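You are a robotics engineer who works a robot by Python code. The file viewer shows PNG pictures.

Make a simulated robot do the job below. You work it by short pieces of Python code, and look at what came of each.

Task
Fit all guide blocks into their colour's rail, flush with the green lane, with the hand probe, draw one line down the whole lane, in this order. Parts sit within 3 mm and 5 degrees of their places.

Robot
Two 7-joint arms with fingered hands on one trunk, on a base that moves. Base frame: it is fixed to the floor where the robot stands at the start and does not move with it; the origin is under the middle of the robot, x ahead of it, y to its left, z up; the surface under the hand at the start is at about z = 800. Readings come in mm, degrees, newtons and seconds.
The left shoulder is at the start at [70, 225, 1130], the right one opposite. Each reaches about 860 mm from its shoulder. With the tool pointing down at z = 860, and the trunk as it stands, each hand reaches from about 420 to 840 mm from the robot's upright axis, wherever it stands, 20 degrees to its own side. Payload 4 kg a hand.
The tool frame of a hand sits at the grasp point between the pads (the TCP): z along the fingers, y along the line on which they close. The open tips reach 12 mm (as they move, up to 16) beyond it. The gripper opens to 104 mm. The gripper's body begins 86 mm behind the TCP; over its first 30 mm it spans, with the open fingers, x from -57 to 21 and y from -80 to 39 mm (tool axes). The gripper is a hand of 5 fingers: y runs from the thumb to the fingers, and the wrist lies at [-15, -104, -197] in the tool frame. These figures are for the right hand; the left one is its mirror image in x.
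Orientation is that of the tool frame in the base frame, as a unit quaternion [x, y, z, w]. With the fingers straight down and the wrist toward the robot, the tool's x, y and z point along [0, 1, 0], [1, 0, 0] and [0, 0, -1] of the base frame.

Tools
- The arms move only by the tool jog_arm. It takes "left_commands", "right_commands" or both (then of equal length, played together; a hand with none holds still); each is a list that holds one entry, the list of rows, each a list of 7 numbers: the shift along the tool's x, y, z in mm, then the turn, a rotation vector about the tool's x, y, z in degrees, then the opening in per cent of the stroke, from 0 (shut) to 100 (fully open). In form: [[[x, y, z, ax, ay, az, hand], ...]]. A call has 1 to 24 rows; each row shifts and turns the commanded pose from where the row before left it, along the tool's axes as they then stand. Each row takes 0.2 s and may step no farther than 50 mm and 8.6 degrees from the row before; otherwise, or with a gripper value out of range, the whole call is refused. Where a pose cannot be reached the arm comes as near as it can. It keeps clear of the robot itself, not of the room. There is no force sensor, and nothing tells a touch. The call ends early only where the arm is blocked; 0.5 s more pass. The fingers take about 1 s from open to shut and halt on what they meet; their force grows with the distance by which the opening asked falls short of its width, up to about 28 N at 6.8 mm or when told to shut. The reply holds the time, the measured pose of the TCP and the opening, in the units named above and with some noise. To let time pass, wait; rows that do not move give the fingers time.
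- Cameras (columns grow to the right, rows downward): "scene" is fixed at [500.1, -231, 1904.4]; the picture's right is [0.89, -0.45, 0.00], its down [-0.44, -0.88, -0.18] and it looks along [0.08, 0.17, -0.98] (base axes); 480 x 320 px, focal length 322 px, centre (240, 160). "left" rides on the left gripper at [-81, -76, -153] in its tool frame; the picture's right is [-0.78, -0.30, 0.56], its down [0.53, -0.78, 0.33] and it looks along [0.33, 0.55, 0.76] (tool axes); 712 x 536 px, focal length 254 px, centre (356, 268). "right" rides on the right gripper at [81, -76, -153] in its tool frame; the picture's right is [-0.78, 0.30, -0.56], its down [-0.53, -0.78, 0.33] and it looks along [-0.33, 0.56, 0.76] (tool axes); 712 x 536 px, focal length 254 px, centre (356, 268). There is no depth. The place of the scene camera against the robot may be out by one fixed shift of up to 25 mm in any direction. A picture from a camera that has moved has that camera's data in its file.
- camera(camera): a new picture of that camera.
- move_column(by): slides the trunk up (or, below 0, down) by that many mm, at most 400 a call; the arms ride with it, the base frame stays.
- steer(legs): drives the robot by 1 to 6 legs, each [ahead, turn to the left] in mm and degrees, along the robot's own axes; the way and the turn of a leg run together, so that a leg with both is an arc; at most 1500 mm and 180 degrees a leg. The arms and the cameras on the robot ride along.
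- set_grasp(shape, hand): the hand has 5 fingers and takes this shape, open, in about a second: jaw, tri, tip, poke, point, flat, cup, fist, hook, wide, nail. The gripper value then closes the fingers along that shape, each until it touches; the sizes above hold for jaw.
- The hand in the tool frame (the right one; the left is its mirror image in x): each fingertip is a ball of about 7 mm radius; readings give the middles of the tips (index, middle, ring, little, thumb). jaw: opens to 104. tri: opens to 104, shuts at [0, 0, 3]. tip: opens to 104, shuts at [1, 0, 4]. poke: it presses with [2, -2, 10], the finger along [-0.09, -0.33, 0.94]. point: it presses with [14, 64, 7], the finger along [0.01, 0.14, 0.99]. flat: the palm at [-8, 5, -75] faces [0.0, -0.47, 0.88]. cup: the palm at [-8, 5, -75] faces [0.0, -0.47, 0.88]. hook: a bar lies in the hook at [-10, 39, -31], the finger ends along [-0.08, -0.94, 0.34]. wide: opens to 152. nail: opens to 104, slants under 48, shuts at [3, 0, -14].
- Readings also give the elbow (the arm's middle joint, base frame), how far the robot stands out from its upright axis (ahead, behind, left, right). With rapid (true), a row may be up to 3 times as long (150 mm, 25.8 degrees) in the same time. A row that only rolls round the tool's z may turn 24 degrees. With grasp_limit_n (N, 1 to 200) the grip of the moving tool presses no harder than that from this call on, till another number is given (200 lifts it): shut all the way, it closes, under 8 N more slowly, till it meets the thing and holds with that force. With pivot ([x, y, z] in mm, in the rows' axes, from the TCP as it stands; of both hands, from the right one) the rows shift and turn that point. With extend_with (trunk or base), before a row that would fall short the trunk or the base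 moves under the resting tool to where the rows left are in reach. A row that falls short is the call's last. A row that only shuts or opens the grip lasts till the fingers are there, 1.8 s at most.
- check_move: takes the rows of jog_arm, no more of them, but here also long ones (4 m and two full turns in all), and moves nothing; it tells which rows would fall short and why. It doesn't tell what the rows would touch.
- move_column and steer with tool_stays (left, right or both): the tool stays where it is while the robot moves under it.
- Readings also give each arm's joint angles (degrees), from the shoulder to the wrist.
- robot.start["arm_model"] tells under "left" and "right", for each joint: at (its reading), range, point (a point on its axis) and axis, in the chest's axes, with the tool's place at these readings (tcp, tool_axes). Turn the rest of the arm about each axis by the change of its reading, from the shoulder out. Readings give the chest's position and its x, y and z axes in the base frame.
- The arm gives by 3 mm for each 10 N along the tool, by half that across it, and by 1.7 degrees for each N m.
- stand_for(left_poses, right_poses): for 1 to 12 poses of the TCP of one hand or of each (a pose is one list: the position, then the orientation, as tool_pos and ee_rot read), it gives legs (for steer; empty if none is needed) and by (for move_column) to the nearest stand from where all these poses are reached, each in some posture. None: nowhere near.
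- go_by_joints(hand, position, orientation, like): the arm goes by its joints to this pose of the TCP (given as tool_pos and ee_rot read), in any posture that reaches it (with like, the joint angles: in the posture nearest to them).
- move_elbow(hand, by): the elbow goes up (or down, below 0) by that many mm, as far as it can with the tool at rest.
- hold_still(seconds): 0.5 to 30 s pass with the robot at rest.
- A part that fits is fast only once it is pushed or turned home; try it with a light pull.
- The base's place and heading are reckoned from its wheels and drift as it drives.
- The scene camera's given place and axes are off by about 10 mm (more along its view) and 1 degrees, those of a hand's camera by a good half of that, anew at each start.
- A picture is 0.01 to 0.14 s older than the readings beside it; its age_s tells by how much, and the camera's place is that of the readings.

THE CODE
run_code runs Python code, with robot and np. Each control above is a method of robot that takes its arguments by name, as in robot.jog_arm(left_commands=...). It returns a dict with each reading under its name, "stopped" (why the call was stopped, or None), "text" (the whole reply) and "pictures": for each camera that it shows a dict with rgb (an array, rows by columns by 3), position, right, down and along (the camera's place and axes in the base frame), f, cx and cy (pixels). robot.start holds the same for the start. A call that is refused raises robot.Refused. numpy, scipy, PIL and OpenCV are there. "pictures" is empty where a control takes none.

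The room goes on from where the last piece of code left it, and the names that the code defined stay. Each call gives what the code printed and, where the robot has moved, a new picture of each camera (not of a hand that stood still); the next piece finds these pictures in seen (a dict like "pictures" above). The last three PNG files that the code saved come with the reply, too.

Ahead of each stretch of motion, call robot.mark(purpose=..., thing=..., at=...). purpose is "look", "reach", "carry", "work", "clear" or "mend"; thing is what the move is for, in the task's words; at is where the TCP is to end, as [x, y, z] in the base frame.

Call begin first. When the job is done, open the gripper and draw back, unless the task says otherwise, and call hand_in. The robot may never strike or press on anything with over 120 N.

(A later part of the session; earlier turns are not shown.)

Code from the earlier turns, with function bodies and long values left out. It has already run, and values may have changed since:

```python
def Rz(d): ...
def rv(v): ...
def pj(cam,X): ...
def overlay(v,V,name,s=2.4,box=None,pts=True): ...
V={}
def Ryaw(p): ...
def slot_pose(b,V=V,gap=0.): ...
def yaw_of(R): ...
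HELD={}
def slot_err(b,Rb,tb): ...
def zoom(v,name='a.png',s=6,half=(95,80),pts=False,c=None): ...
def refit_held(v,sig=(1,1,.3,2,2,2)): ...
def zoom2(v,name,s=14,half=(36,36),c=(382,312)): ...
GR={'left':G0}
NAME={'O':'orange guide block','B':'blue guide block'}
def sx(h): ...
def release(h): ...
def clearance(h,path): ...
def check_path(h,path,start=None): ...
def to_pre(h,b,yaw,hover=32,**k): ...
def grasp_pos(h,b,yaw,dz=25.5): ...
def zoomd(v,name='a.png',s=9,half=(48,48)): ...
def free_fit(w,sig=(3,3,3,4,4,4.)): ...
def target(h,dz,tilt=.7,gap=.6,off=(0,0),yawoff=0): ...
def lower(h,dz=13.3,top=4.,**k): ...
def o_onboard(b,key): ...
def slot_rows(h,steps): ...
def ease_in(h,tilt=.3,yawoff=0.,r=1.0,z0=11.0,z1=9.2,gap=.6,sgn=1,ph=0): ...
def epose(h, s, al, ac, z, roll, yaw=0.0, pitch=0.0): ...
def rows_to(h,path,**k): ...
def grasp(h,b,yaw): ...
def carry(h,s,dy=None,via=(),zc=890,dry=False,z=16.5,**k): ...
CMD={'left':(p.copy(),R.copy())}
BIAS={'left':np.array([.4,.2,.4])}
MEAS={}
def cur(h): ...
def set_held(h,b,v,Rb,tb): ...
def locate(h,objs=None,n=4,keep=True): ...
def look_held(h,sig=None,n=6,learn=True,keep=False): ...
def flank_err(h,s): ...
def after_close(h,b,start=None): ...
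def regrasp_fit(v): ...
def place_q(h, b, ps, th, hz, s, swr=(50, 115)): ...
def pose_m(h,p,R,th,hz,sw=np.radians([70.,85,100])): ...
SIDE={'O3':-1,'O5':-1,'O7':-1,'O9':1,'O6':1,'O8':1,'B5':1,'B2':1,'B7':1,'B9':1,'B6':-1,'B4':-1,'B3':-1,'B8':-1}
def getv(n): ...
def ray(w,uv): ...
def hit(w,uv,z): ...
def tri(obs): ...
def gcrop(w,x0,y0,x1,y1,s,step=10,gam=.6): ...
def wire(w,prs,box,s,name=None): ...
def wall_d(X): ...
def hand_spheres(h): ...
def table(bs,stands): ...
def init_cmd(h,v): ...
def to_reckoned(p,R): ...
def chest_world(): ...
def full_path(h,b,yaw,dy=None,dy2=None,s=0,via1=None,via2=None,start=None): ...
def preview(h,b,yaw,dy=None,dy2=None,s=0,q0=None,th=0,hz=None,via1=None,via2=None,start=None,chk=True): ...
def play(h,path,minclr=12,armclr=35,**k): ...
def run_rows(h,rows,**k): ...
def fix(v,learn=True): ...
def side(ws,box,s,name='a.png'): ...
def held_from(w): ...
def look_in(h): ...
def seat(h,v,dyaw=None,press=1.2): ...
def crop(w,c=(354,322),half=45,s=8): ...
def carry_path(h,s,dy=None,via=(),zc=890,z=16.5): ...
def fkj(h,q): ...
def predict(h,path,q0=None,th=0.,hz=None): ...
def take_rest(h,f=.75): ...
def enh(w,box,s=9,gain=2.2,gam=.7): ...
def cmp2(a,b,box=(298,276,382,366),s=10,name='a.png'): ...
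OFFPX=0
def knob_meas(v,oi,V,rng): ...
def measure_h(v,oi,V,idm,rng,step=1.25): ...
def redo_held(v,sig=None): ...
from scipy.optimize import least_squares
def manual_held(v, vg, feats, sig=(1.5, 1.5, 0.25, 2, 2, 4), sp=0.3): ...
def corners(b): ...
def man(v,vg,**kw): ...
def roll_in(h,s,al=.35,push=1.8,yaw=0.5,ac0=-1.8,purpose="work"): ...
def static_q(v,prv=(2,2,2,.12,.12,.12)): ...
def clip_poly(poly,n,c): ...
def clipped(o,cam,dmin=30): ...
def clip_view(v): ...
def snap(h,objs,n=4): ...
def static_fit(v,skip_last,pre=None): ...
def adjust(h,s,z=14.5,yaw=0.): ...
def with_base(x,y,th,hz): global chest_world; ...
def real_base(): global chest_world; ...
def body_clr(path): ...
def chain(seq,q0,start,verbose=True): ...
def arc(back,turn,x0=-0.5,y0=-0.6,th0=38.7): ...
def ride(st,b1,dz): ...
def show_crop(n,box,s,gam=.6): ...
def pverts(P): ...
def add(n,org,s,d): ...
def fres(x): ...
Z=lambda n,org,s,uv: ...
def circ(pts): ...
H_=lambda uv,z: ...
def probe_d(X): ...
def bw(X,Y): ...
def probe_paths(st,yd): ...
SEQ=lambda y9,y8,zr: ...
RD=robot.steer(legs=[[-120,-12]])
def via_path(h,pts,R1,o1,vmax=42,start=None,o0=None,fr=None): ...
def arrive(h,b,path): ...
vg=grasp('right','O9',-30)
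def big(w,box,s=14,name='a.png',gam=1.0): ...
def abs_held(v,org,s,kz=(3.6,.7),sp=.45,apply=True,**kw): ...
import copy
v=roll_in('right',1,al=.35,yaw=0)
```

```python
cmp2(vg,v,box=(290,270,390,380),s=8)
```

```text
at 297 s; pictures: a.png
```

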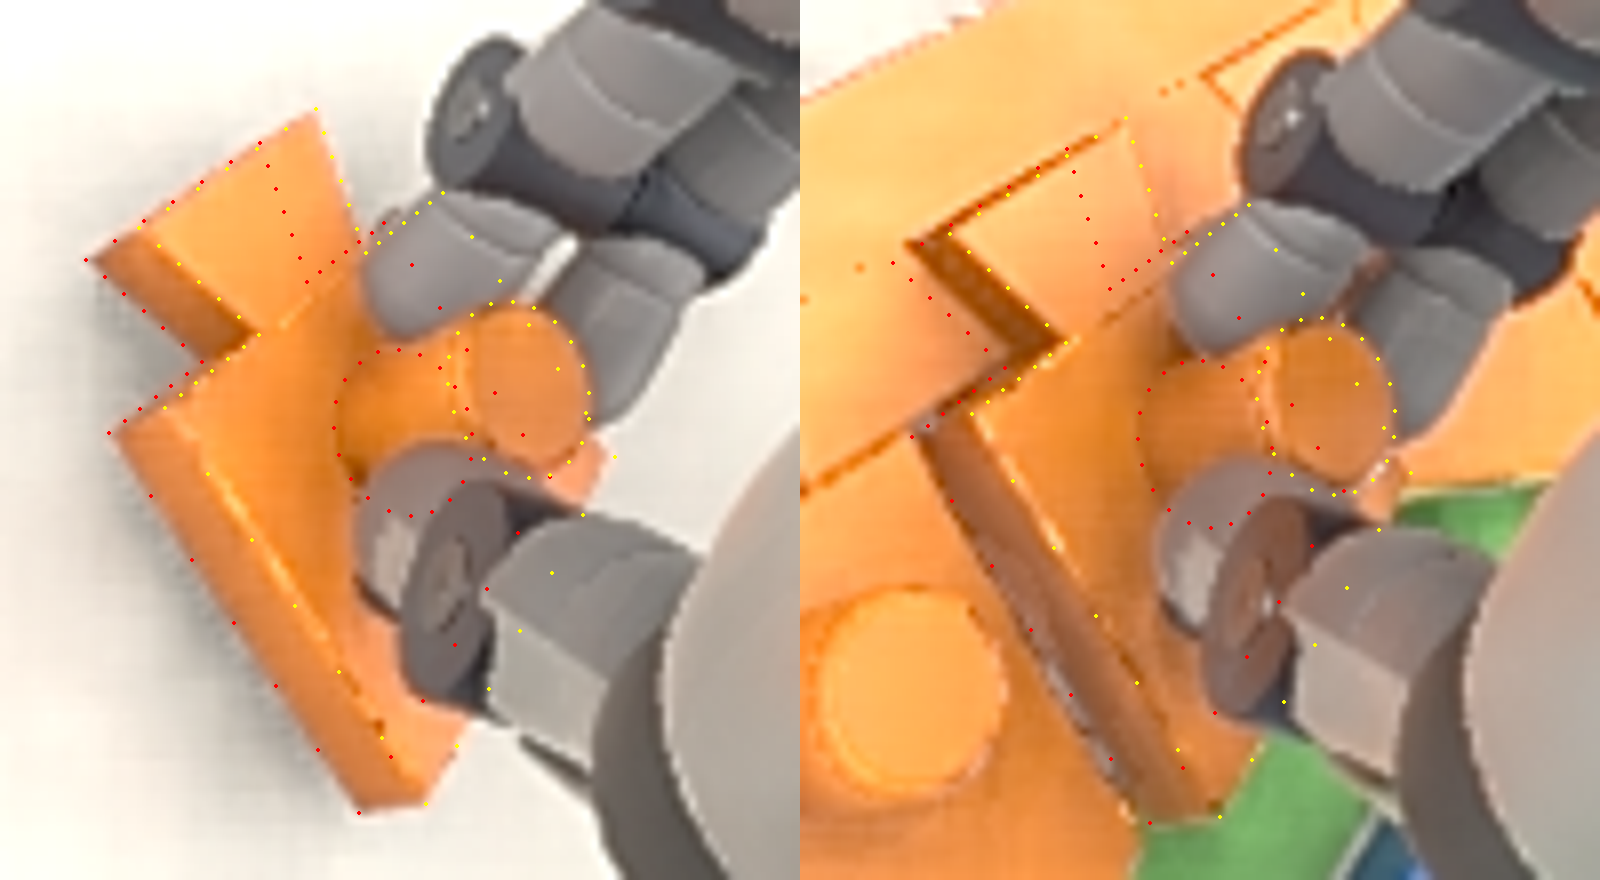

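```python
big(v,(296,278,376,378),12)
print(OFFPX)
```

```text
0
at 297 s; pictures: a.png
```

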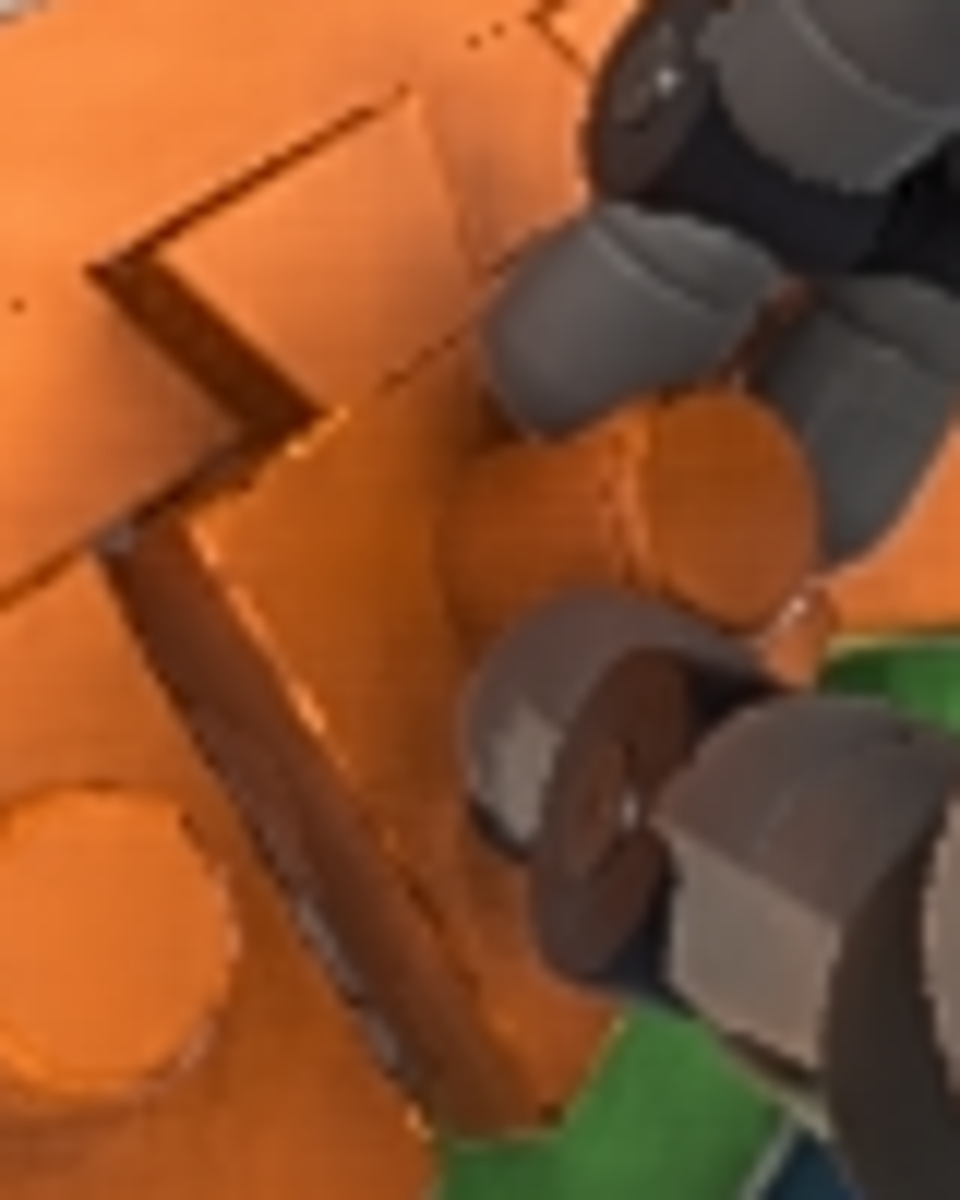

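```python
abs_held(v,(296,278),12,dm1=(154,256),dp1=(415,95),nm1=(325,413),sm1=(180,516),em1=(548,1125),k=(716,512)); zoomd(v)
```

```text
abs [-0.1   0.06 -0.5  -0.44 -1.61 -1.57] sd [0.15 0.38 0.55 1.44 0.98 0.63] res [-0.1 -0.4  0.2 -0.6 -0.   0.4  0.2  0.2  0.1  0.6 -0.2 -0.3] knob in tool [0.8  0.51 4.46] block z axis [0.2 2.5] origin z 817.63
   vs slot: along 0.31 across 0.40 up 6.08 | roll -2.47 pitch 0.62 yaw 1.17
at 297 s; pictures: a.png
```

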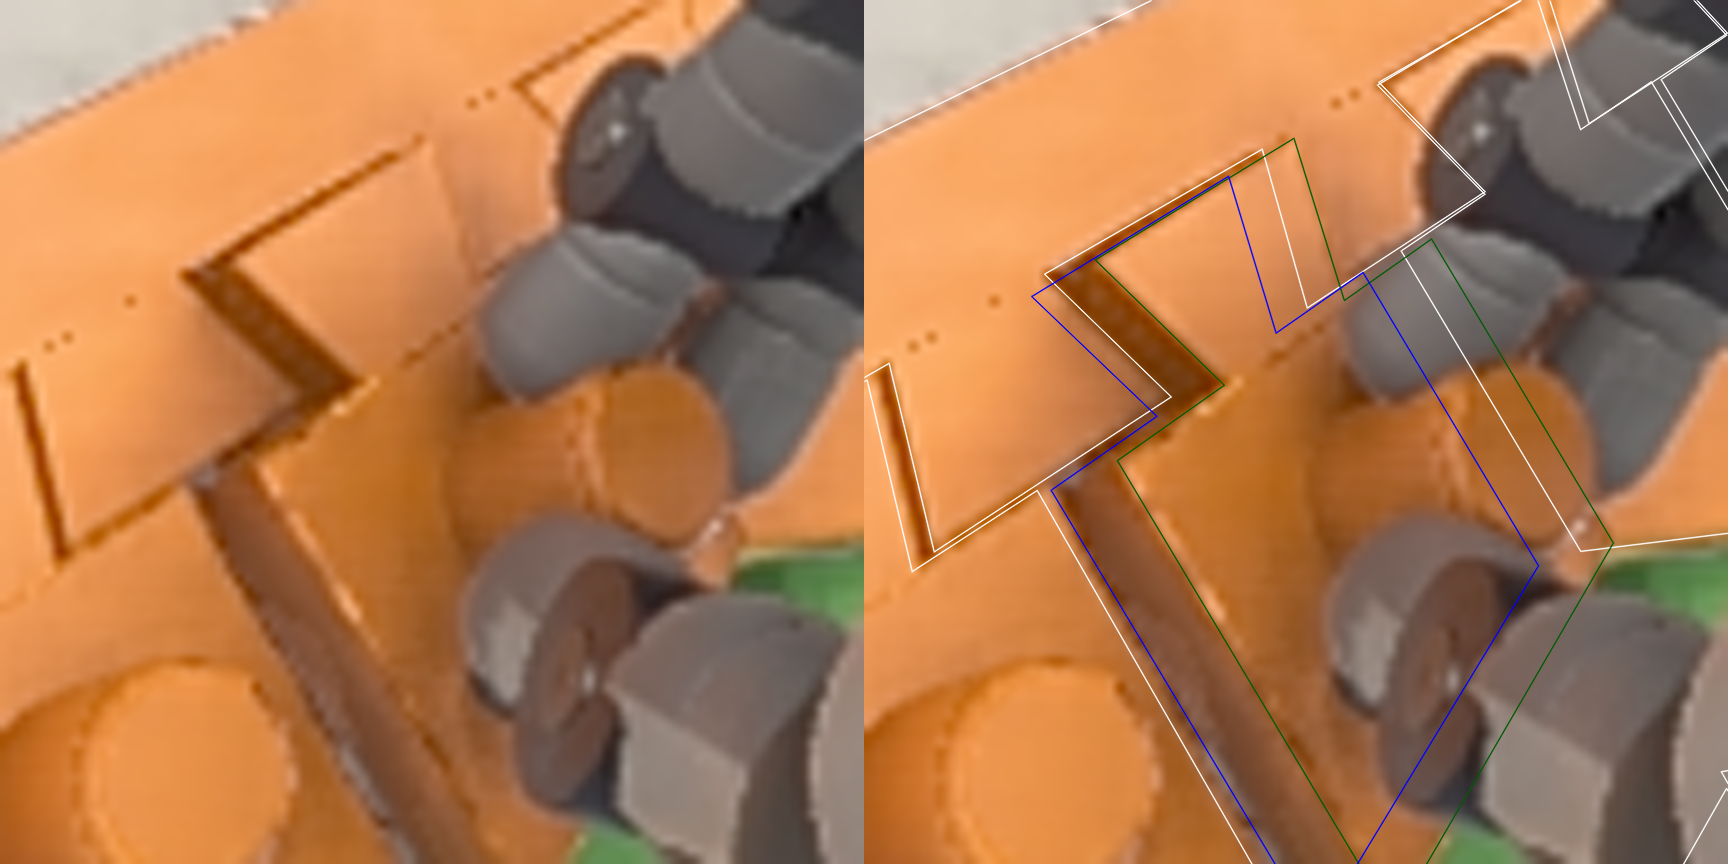

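```python
v=seat('right',v,press=1.5); zoomd(v)
```

```text
t 297.8 right pos [352.3 100.5 837.2] yaw 129.3 gap 10.9 q [64, 26, -105, 71, 122, -42, -83] elb [ 361. -230. 1194.] chest z 1330.3
r150 (754, 0.31) [-1.3   0.41 -0.62 -0.07 -0.04 -0.03] off [-0.27  0.89  2.18] [ 0.19 -0.13  0.17]
   held 75 0.35 moved in hand [0.35 0.72 0.22 3.23 1.13 2.06] sd [0.1  0.25 0.34 0.76 0.48 0.42]
   vs slot: along 0.01 across 1.35 up 0.60 | roll 0.90 pitch 1.23 yaw 2.79
at 298 s; pictures: scene, right, a.png
```

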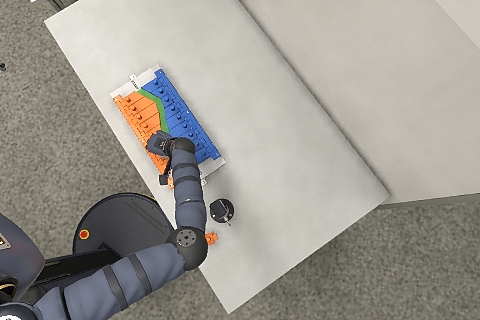

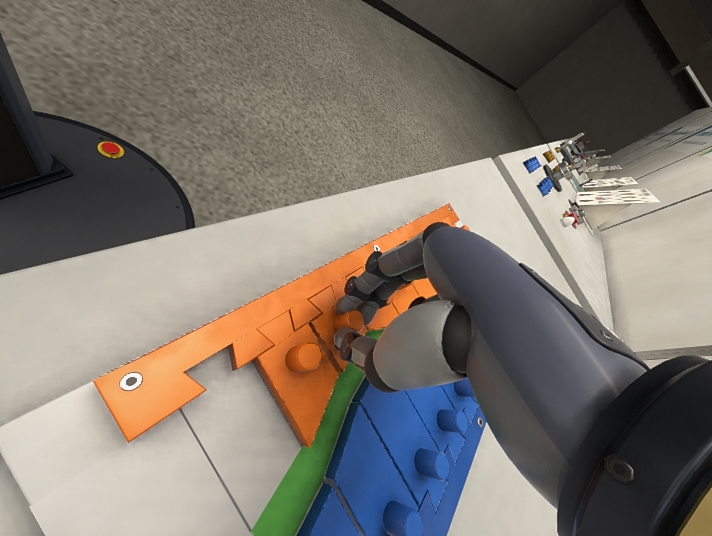

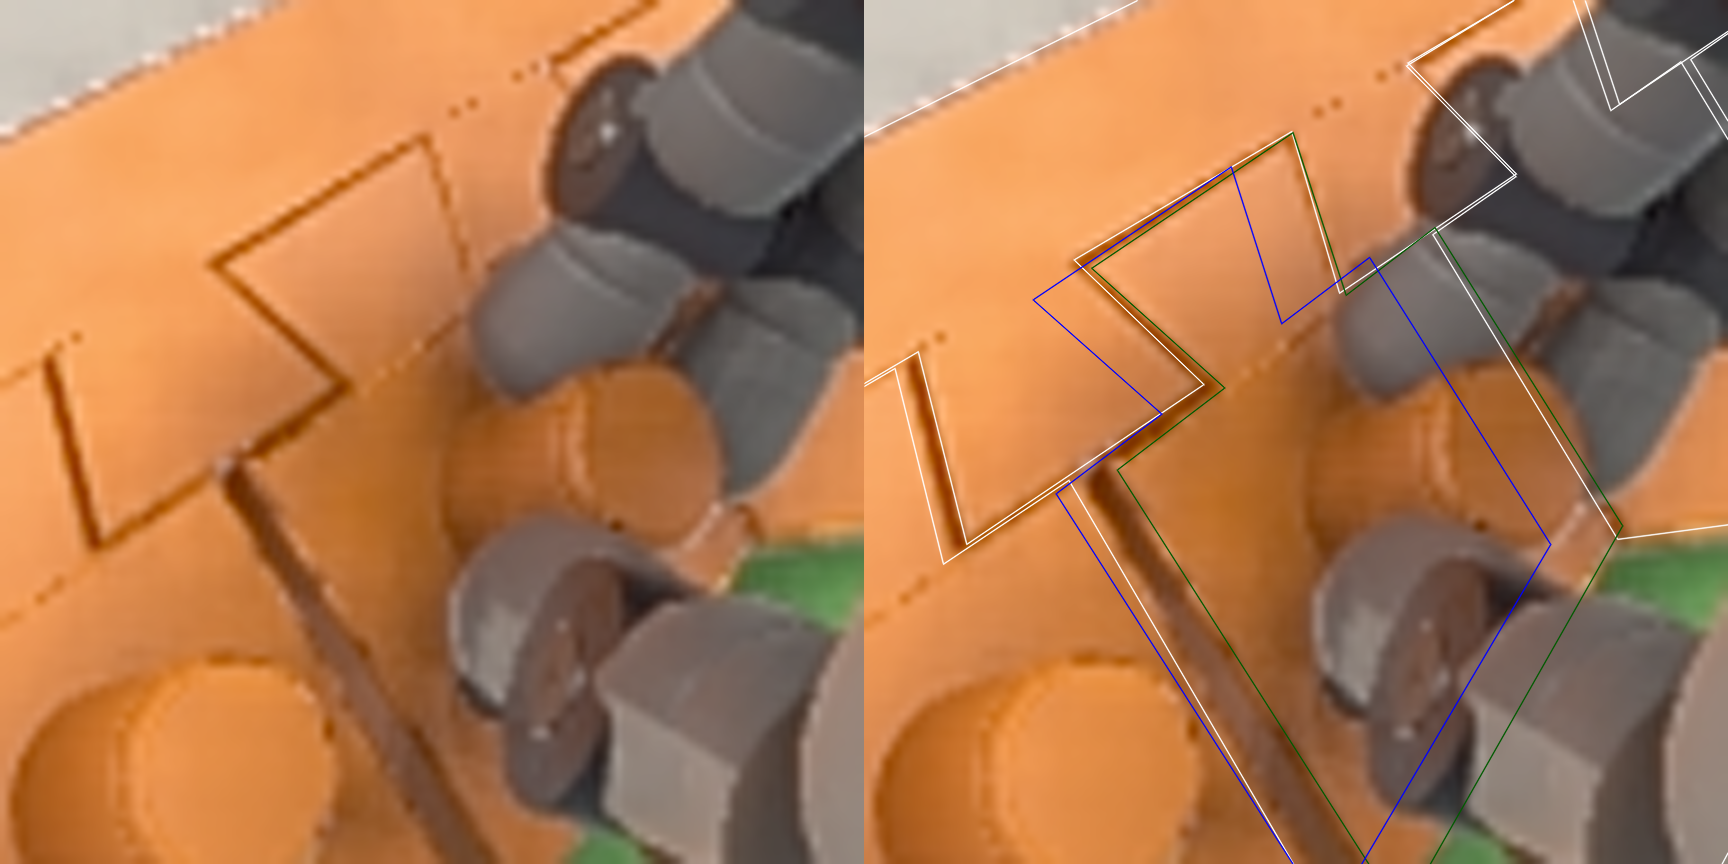

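```python
big(v,(270,275,400,400),9,gam=.8)
```

```text
at 298 s; pictures: a.png
```

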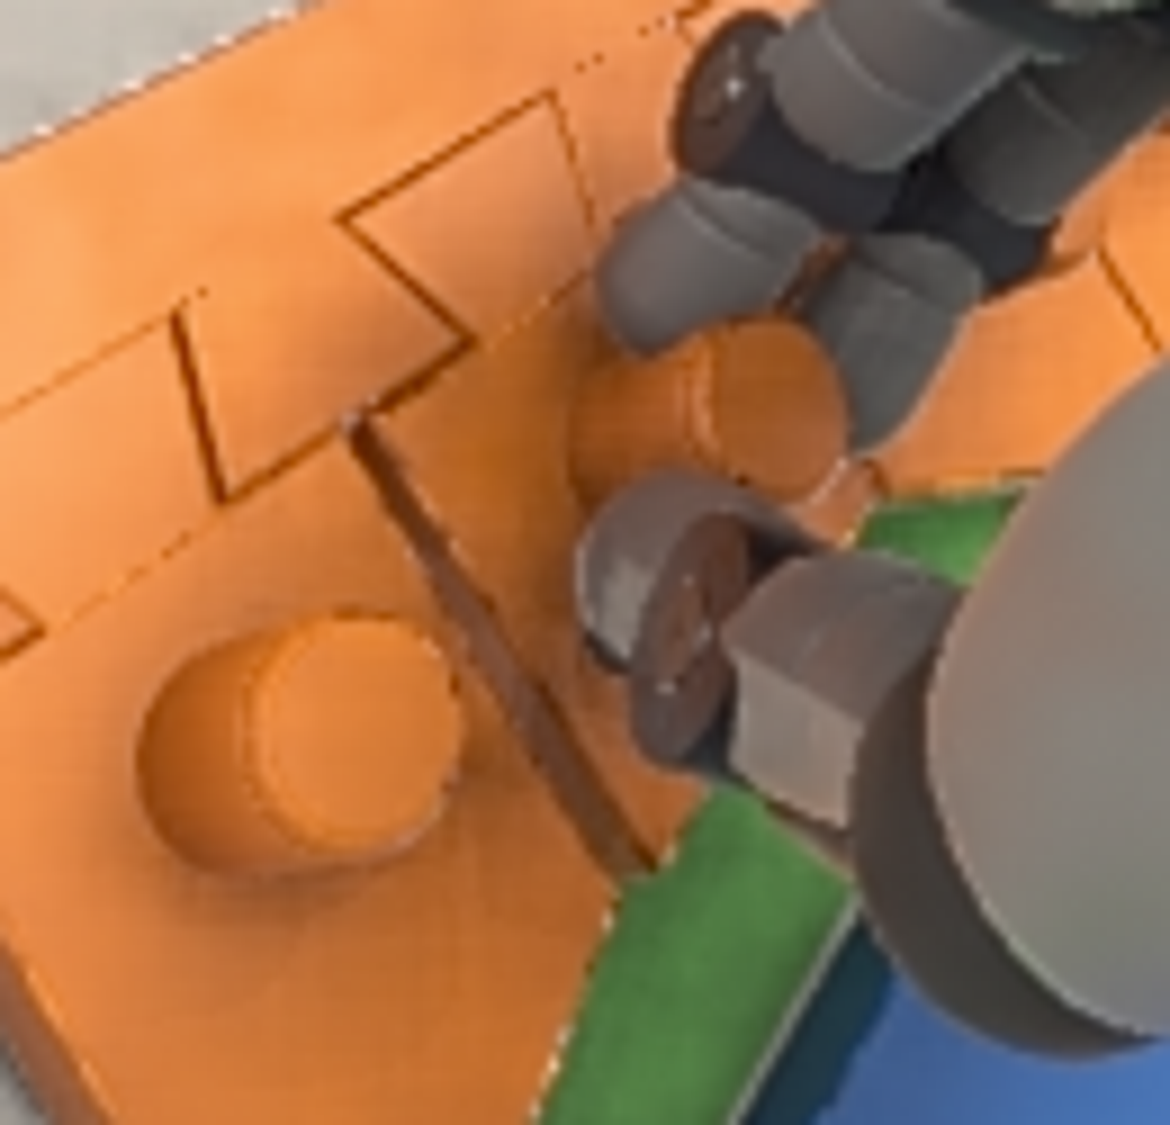

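```python
abs_held(v,(270,275),9,apply=False,dm1=(347,222),dp1=(548,96),nm1=(480,345),sm1=(370,420),em1=(662,868),ep1=(872,460),k=(772,410))
b='O9'; _,Rb,tb=v.objs[-1].fn(V); slot_err(b,Rb,tb); zoomd(v,half=(60,60),s=7)
print(CMD['right'][0], MEAS['right'][0], BIAS['right'])
```

```text
abs [-0.45 -0.27 -0.09 -0.62  0.74  1.29] sd [0.15 0.38 0.53 0.82 0.72 0.44] res [-0.2  0.2 -0.5 -1.4 -0.  -0.4  0.4  0.7  0.  -0.3  0.4  1.2  0.  -0.1] knob in tool [0.59 0.92 4.35] block z axis [ 2.1 -0. ] origin z 812.29
   vs slot: along -0.74 across 0.60 up 0.74 | roll 0.39 pitch 2.07 yaw 4.07
[353.36 102.87 835.83] [351.98 104.06 836.71] [-1.11  0.3  -1.3 ]
at 298 s; pictures: a.png
```

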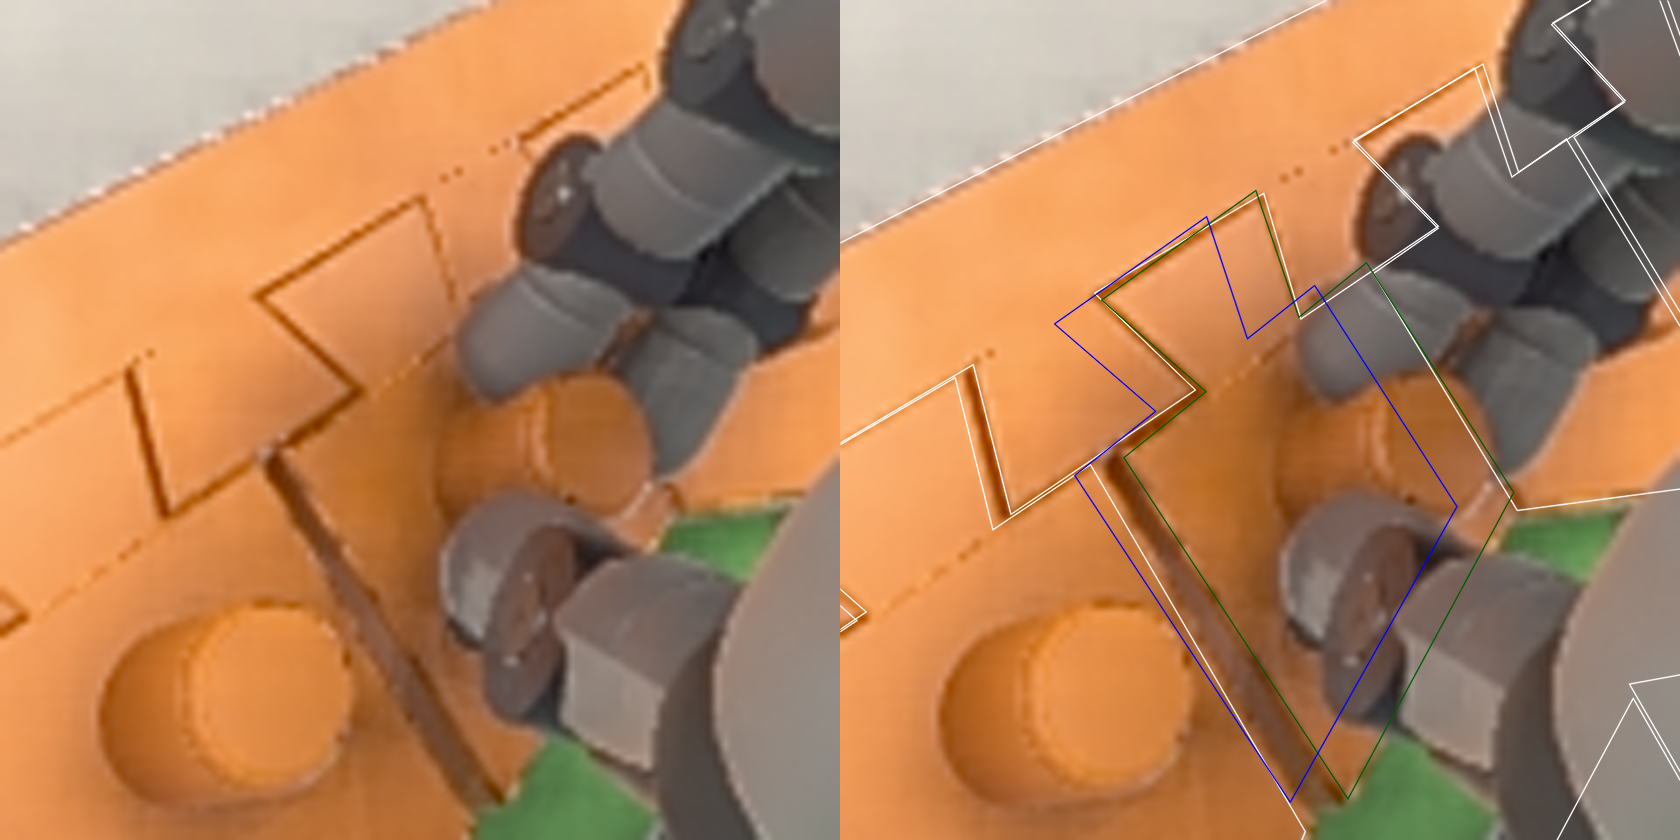

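```python
def constrained(v,b,org,s,free,**kw):
    c=corners(b); X=np.array([c[k] for k in kw],float); U=np.array(org)+np.array(list(kw.values()),float)/s
    o,a=slot_pose(b,V,0); A=Rz(a); cam=v.cam(V)
    def f(x):
        w=np.zeros(6); w[free]=x; Rb=A@Rz(w[5])@rv([0,w[4],0])@rv([w[3],0,0]); tb=o+A@w[:3]
        return (pj(cam,X@Rb.T+tb)-U).ravel()
    q=least_squares(f,np.zeros(len(free))); print(free,q.x.round(2),'rms',np.sqrt(np.mean(q.fun**2)).round(2),q.fun.round(1))
pts=dict(dm1=(347,222),dp1=(548,96),nm1=(480,345),sm1=(370,420),em1=(662,868),ep1=(872,460),k=(772,410))
for fr in ([0,1,5],[0,1,2,4],[0,1,2,5],[0,1,2,3,4,5]): constrained(v,'O9',(270,275),9,fr,**pts)
print(corners('O9'))
```

```text
[0, 1, 5] [0.38 0.91 3.21] rms 0.68 [-0.3  0.2 -0.6 -0.9 -0.1 -0.4  0.3  0.4  0.4 -0.2  0.8  1.8 -0.3 -0.8]
[0, 1, 2, 4] [ 1.45  2.83 -2.6  -2.67] rms 1.21 [ 0.3 -0.4  0.4  0.3  0.1 -0.6  0.2 -0.8 -0.9 -0.4  1.1  3.7 -1.1 -1.4]
[0, 1, 2, 5] [ 0.56  1.71 -1.24  3.18] rms 0.66 [-0.2  0.4 -0.6 -0.6 -0.1 -0.3  0.5  0.4  0.3 -0.6  0.5  1.7 -0.5 -0.8]
[0, 1, 2, 3, 4, 5] [ 0.06  1.41 -0.46  0.62  1.88  4.  ] rms 0.58 [-0.   0.4 -0.4 -1.2  0.  -0.3  0.5  0.7 -0.1 -0.7  0.2  1.2 -0.2 -0.1]
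{'dm0': (np.float64(-14.032003890455824), np.float64(-11.804256052101024), 0), 'dm1': (np.float64(-14.032003890455824), np.float64(-11.804256052101024), np.float64(10.6709946592426)), 'dp0': (np.float64(-14.032003890455824), np.float64(11.804256052101024), 0), 'dp1': (np.float64(-14.032003890455824), np.float64(11.804256052101024), np.float64(10.6709946592426)), 'nm0': (0, np.float64(-7.430662662636442), 0), 'nm1': (0, np.float64(-7.430662662636442), np.float64(10.6709946592426)), 'np0': (0, np.float64(7.430662662636442), 0), 'np1': (0, np.float64(7.430662662636442), np.float64(10.6709946592426)), 'sm0': (0, np.float64(-19.362341093611565), 0), 'sm1': (0, np.float64(-19.362341093611565), np.float64(10.6709946592426)), 'sp0': (0, np.float64(19.362341093611565), 0), 'sp1': (0, np.float64(19.362341093611565), np.float64(10.6709946592426)), 'em0': (np.float64(41.27277170433163), np.float64(-19.362341093611565), 0), 'em1': (np.float64(41.27277170433163), np.float64(-19.362341093611565), np.float64(10.6709946592426)), 'ep0': (np.float64(31.533378083435263), np.float64(19.362341093611565), 0), 'ep1': (np.float64(31.533378083435263), np.float64(19.362341093611565), np.float64(10.6709946592426)), 'k': (np.float64(15.46287167845084), 0, np.float64(28.75630136302327))}
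at 298 s; pictures: none, as the robot has not moved
```

```python
robot.mark(purpose="work",thing=NAME['O'],at=(cur('right')[0]+[0.2,-1.5,0.5]).tolist())
slot_rows('right',[(0,-.8,.6,-1.4),(0,-.7,0,-1.3)]); v=look_in('right'); big(v,(270,275,400,400),9,gam=.8)
```

```text
t 298.5 right pos [353.3  98.3 836.6] yaw 126.6 gap 10.7 q [64, 27, -105, 72, 121, -40, -80] elb [ 363. -234. 1194.] chest z 1330.2
r151 (744, 0.24) [-2.17  1.97 -0.08 -0.01 -0.09 -0.06] off [-0.22  1.9   1.67] [-0.08  0.14  0.26]
   held 91 0.5 moved in hand [-0.42 -0.57  0.37 -0.2  -0.93  1.05] sd [0.13 0.23 0.35 1.   0.55 0.46]
   vs slot: along -0.07 across 0.58 up 0.90 | roll 0.36 pitch 0.65 yaw 1.23
at 299 s; pictures: scene, a.png
```

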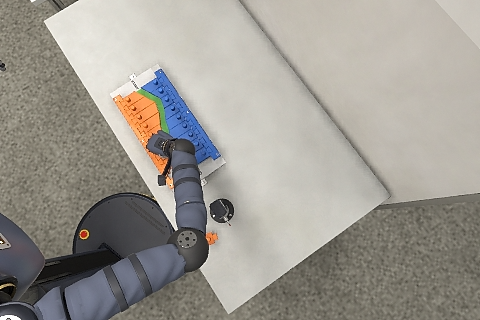

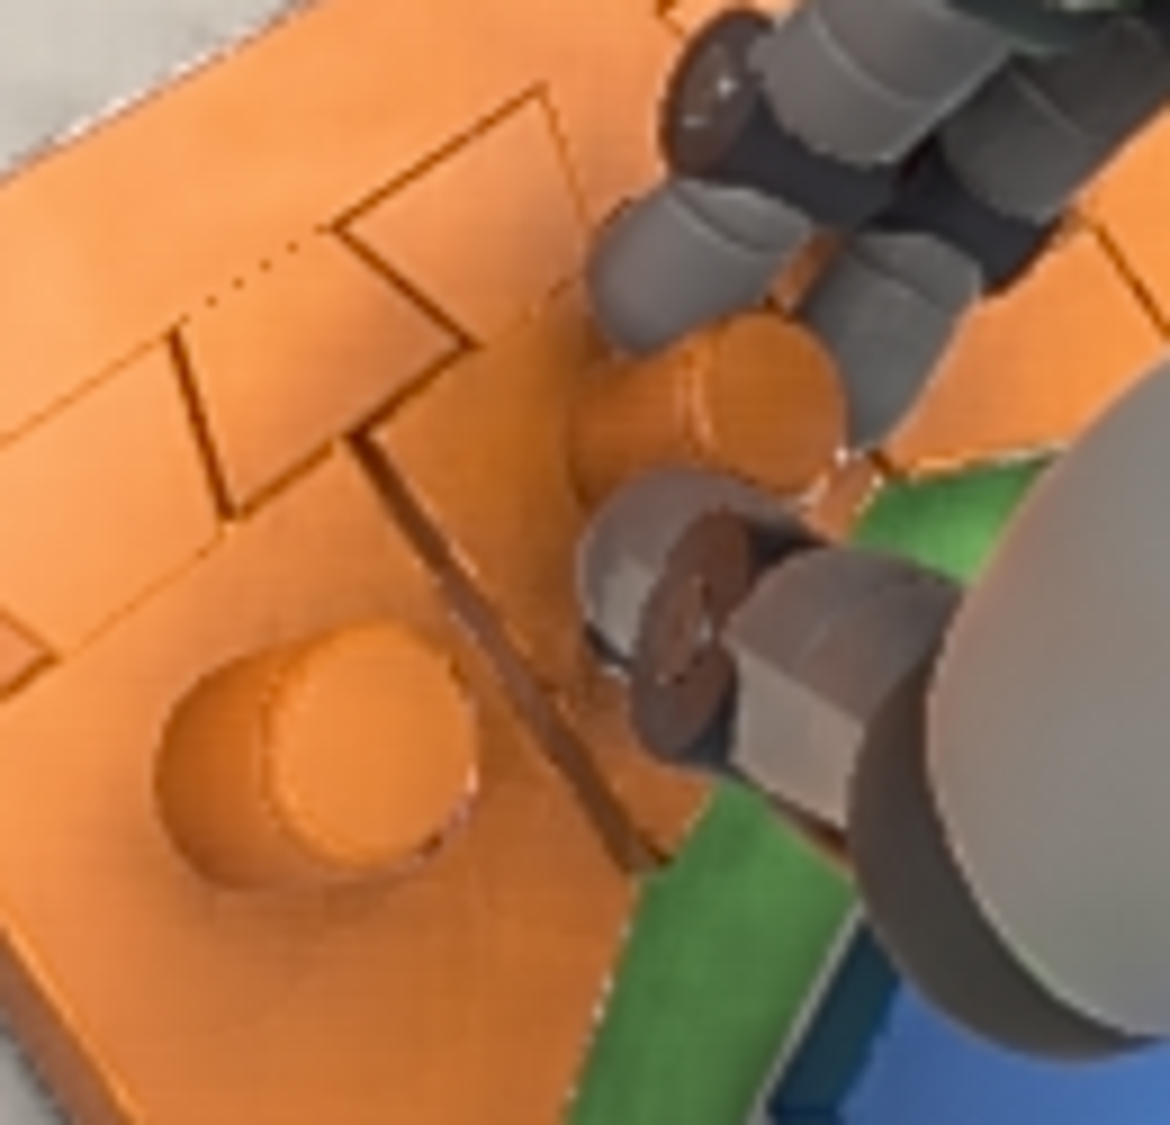

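```python
pts=dict(dm1=(343,230),dp1=(540,92),nm1=(480,346),sm1=(372,428),em1=(668,858),ep1=(872,455),k=(770,405))
for fr in ([0,1,5],[0,1,2,4],[0,1,2,3,4,5]): constrained(v,'O9',(270,275),9,fr,**pts)
print(yaw_of(cur('right')[1]))
```

```text
[0, 1, 5] [0.37 1.02 1.89] rms 0.57 [-0.4 -0.1 -0.5 -0.6 -0.3 -0.3  0.1  0.1  0.7  0.4  0.9  1.2 -0.1 -0.7]
[0, 1, 2, 4] [ 1.15  3.01 -2.87 -1.07] rms 0.79 [ 0.3 -0.4  0.2  0.3 -0.1 -0.4  0.2 -0.7 -0.4 -0.1  0.7  2.4 -0.8 -0.8]
[0, 1, 2, 3, 4, 5] [ 0.19  2.1  -1.33  0.74  1.98  2.7 ] rms 0.33 [ 0.   0.1 -0.3 -0.7 -0.1 -0.2  0.4  0.3  0.1 -0.3  0.1  0.7 -0.2  0.1]
126.77407286455288
at 299 s; pictures: none, as the robot has not moved
```

```python
via1=[(342,60,888),(342,-190,888)]; via2=[(342,-190,890),(342,-20,890)]
for yw,d in ((-55,196),(-50,196),(-60,196),(-45,196)):
    chain([('O8',yw,d,via1,via2)],RD['right_joint angles'],cur('right'))
print(V['p_O8'], SIDE['O8'])
```

```text
O8 pick -55 place 141 rel 133 rows 26 29 probe 30 27 arm 71.0 body 95  pick [ 26.  57. -75. 112.  20. -97. 145.] place [  73.   31. -115.   77.  122.  -50.  -87.] marg [82. 52. 11. 14. 38. 11. 27.]
  O8 pick -50 place 146 rel 138 rows 26 29 probe 30 26 arm 75.0 body 95  pick [ 27.  59. -77. 113.  18. -95. 142.] place [  73.   29. -115.   74.  123.  -54.  -91.] marg [81. 52. 10. 14. 38. 14. 30.]
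  O8 pick -60 place 136 rel 128 rows 27 29 probe 22 28 arm 66.0 body 94  pick [ 25.  56. -72. 111.  23. -99. 147.] place [  73.   32. -115.   79.  121.  -47.  -81.] marg [79. 52.  6. 14. 40.  9. 25.]
  O8 pick -45 place 151 rel 143 rows 25 29 probe 30 25 arm 78.0 body 97  pick [ 27.  60. -79. 114.  16. -92. 139.] place [  72.   28. -114.   72.  123.  -58.  -95.] marg [80. 51.  8. 13. 39. 16. 33.]
[ 382.19 -233.88  172.16] 1
at 299 s; pictures: none, as the robot has not moved
```

```python
h='right'; y0=yaw_of(cur(h)[1])
B_slot=BIAS[h].copy()
v=to_pre(h,'O8',-55,via=via1,dy=-55-y0); take_rest(h,.4)
overlay(v,'a.png') if False else None
```

```text
26 rows, clearance probe/wall (30, 445) arm 96 forecast q [  28.   60.  -73.  117.   23. -101.  144.]
t 306.3 right pos [ 364.9 -234.2  859.2] yaw -55.6 gap 32.7 q [27, 60, -72, 117, 23, -101, 144] elb [ 263. -443. 1168.] chest z 1330.2
r152 (164, 0.17) [-0.31 -1.47  0.42 -0.02 -0.02 -0.06] off [ 1.69 -1.69  1.09] [-0.03  0.11 -0.22]
block moved [0.02 0.05 0.09] {}
rest [ 0.69 -0.69  0.45] bias [ 0.16 -0.97 -0.49]
at 306 s; pictures: scene, right
```

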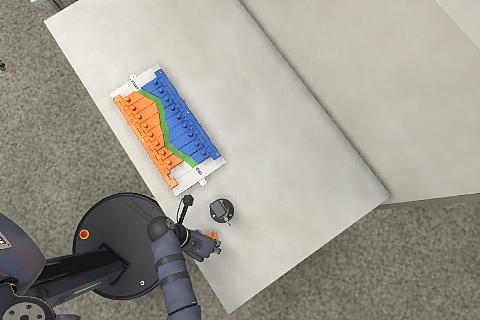

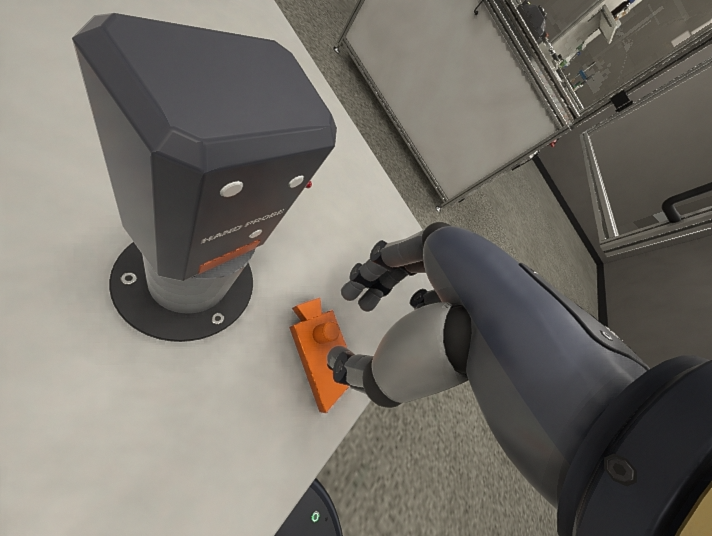

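```python
g=grasp_pos(h,'O8',-55); p,R=cur(h)
print(g, clearance(h,[(p,R,32),(g,Ryaw(-55),32)]), g+Ryaw(-55)@[81,-76,-153])
zoom(v,'a.png',7,(80,80),True)
```

```text
[ 365.99 -231.16  826.79] (30, 532) [ 388.75 -122.44  979.79]
at 306 s; pictures: a.png
```

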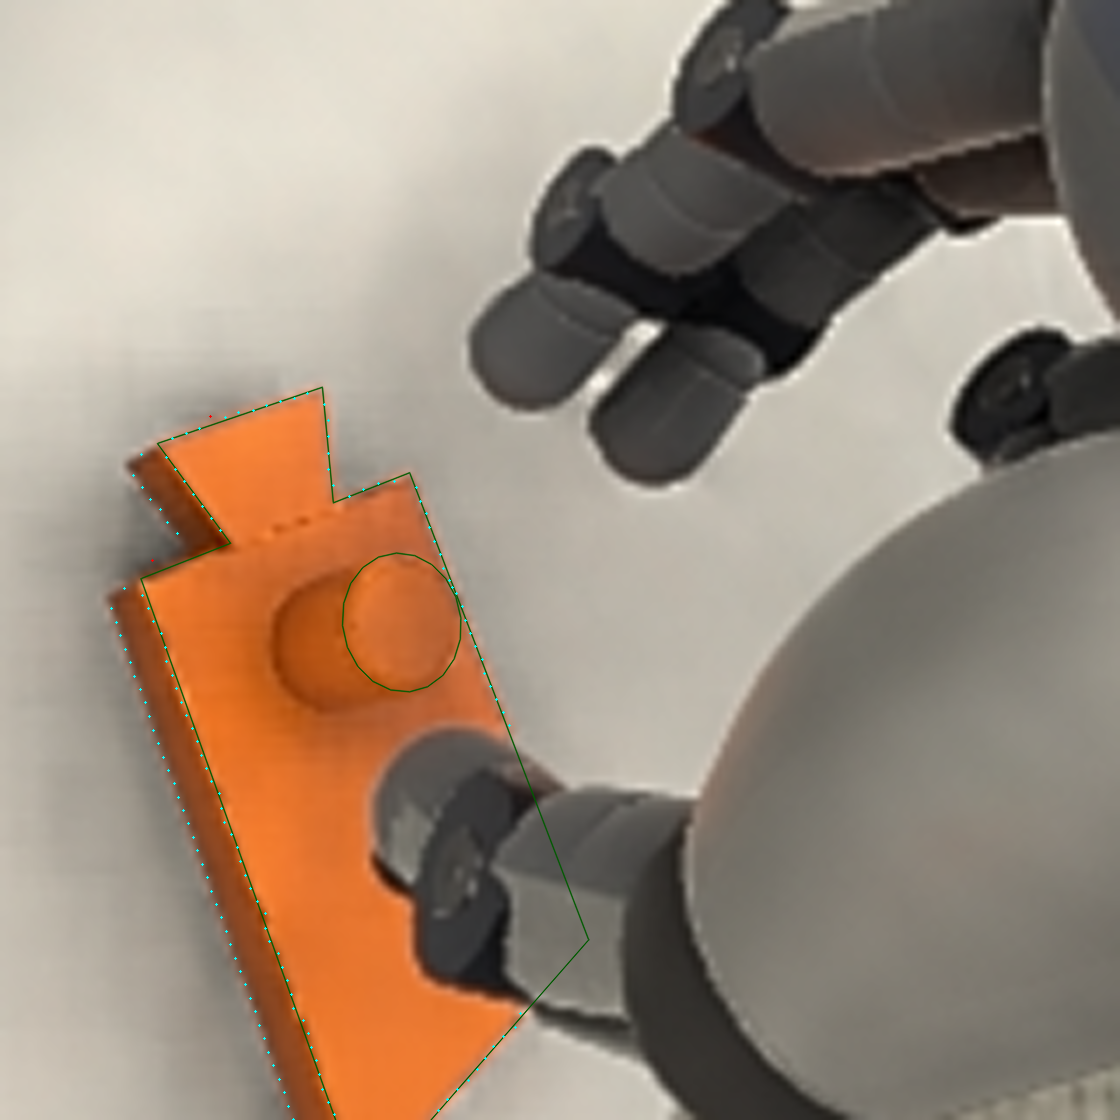

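```python
v_probe1=v
vg=grasp(h,'O8',-55); zoom(vg,'a.png',7,(80,80),True)
```

```text
t 308.3 right pos [ 362.4 -234.6  827.5] yaw -55.4 gap 9.3 q [26, 57, -75, 112, 20, -97, 145] elb [ 259. -435. 1158.] chest z 1330.3
   tips [9.0, 13.5, 3.9] [-7.1, 10.5, 2.5] [1.3, -9.5, 0.9]
   fit 288 0.41 knob in tool [3.95 1.55 3.44] sd z 0.26
r154 (0, 0) [-0.28 -0.03 -1.37 -0.09  0.03  0.  ] off [-0.6  -0.49 -0.58] [-0.12  0.11  0.04] shifted by [ 2.49  0.26 -3.09]
at 308 s; pictures: scene, right, a.png
```

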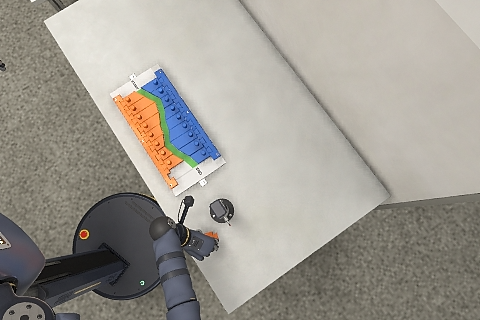

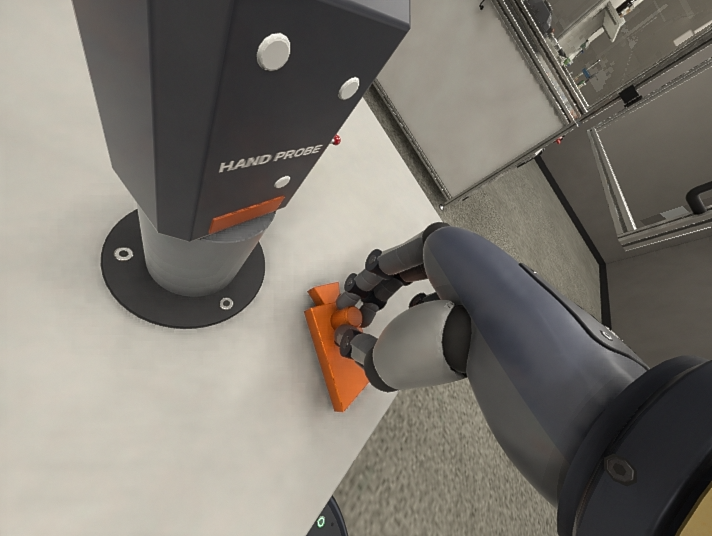

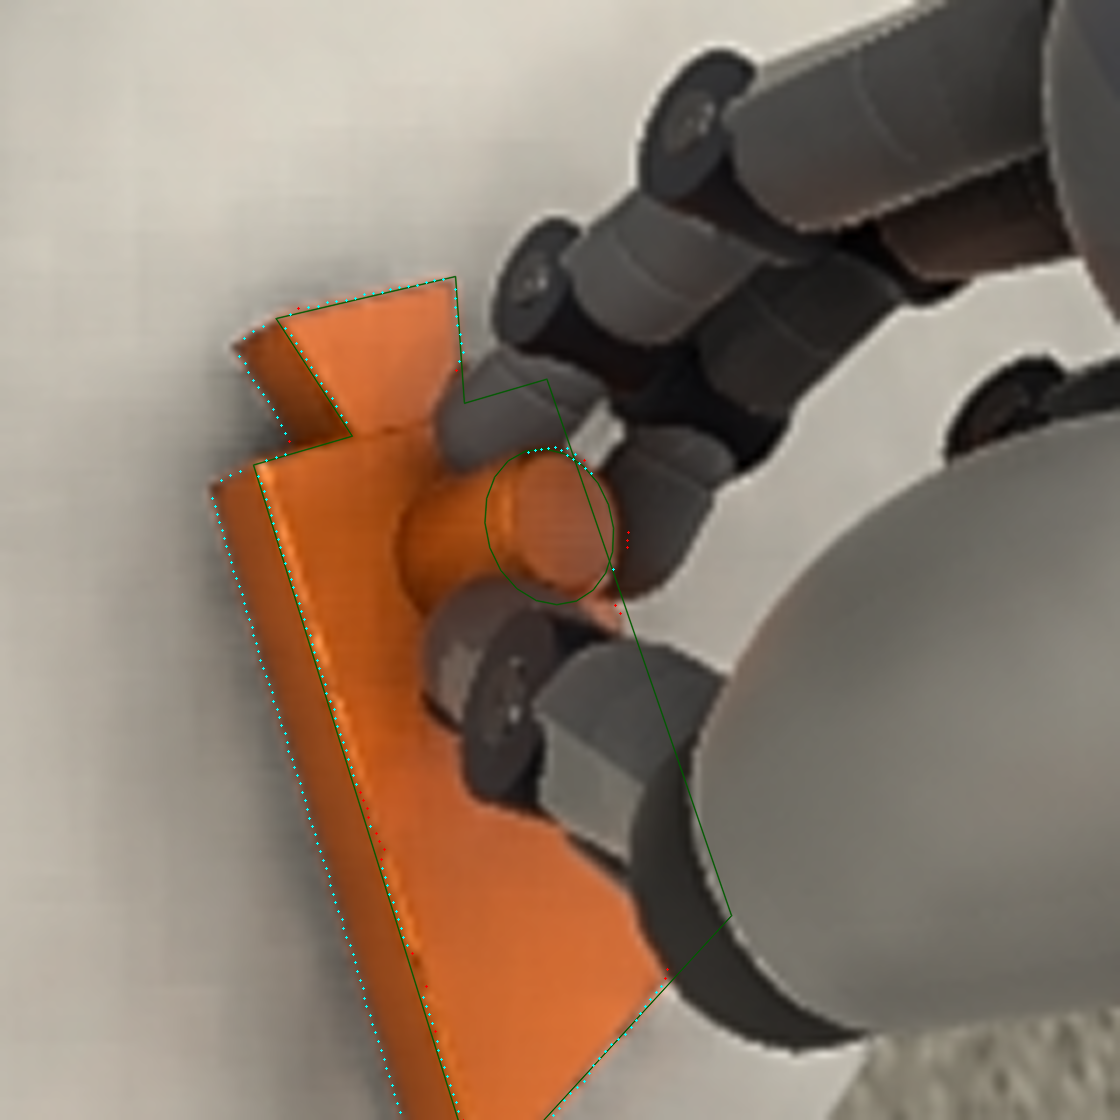

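```python
v_probe2=vg
refit_held(vg,(2,2,2,3,3,3)); GR[h]=HELD[h]
print(HELD[h]); _,Rb,tb=vg.objs[-1].fn(V); print(np.degrees(Rb[:2,2]),tb)
zoom2(vg,'a.png',6,(75,75),np.array([340,345])); big(vg,(296,274,386,420),9,'b.png')
```

```text
held 294 0.17 moved in hand [-0.18 -0.03  0.66  2.31 -1.22  0.39] sd [0.07 0.13 0.22 0.25 0.27 0.16]
   vs slot: along 2.01 across -257.08 up -8.57 | roll -1.66 pitch -3.34 yaw 161.46
('O8', array([[-0.7 , -0.71, -0.04],
       [-0.71,  0.7 ,  0.02],
       [ 0.02,  0.05, -1.  ]]), array([15.51, 12.06, 23.2 ]))
[-1.21 -2.32] [ 384.97 -232.67  802.98]
at 308 s; pictures: a.png, b.png
```

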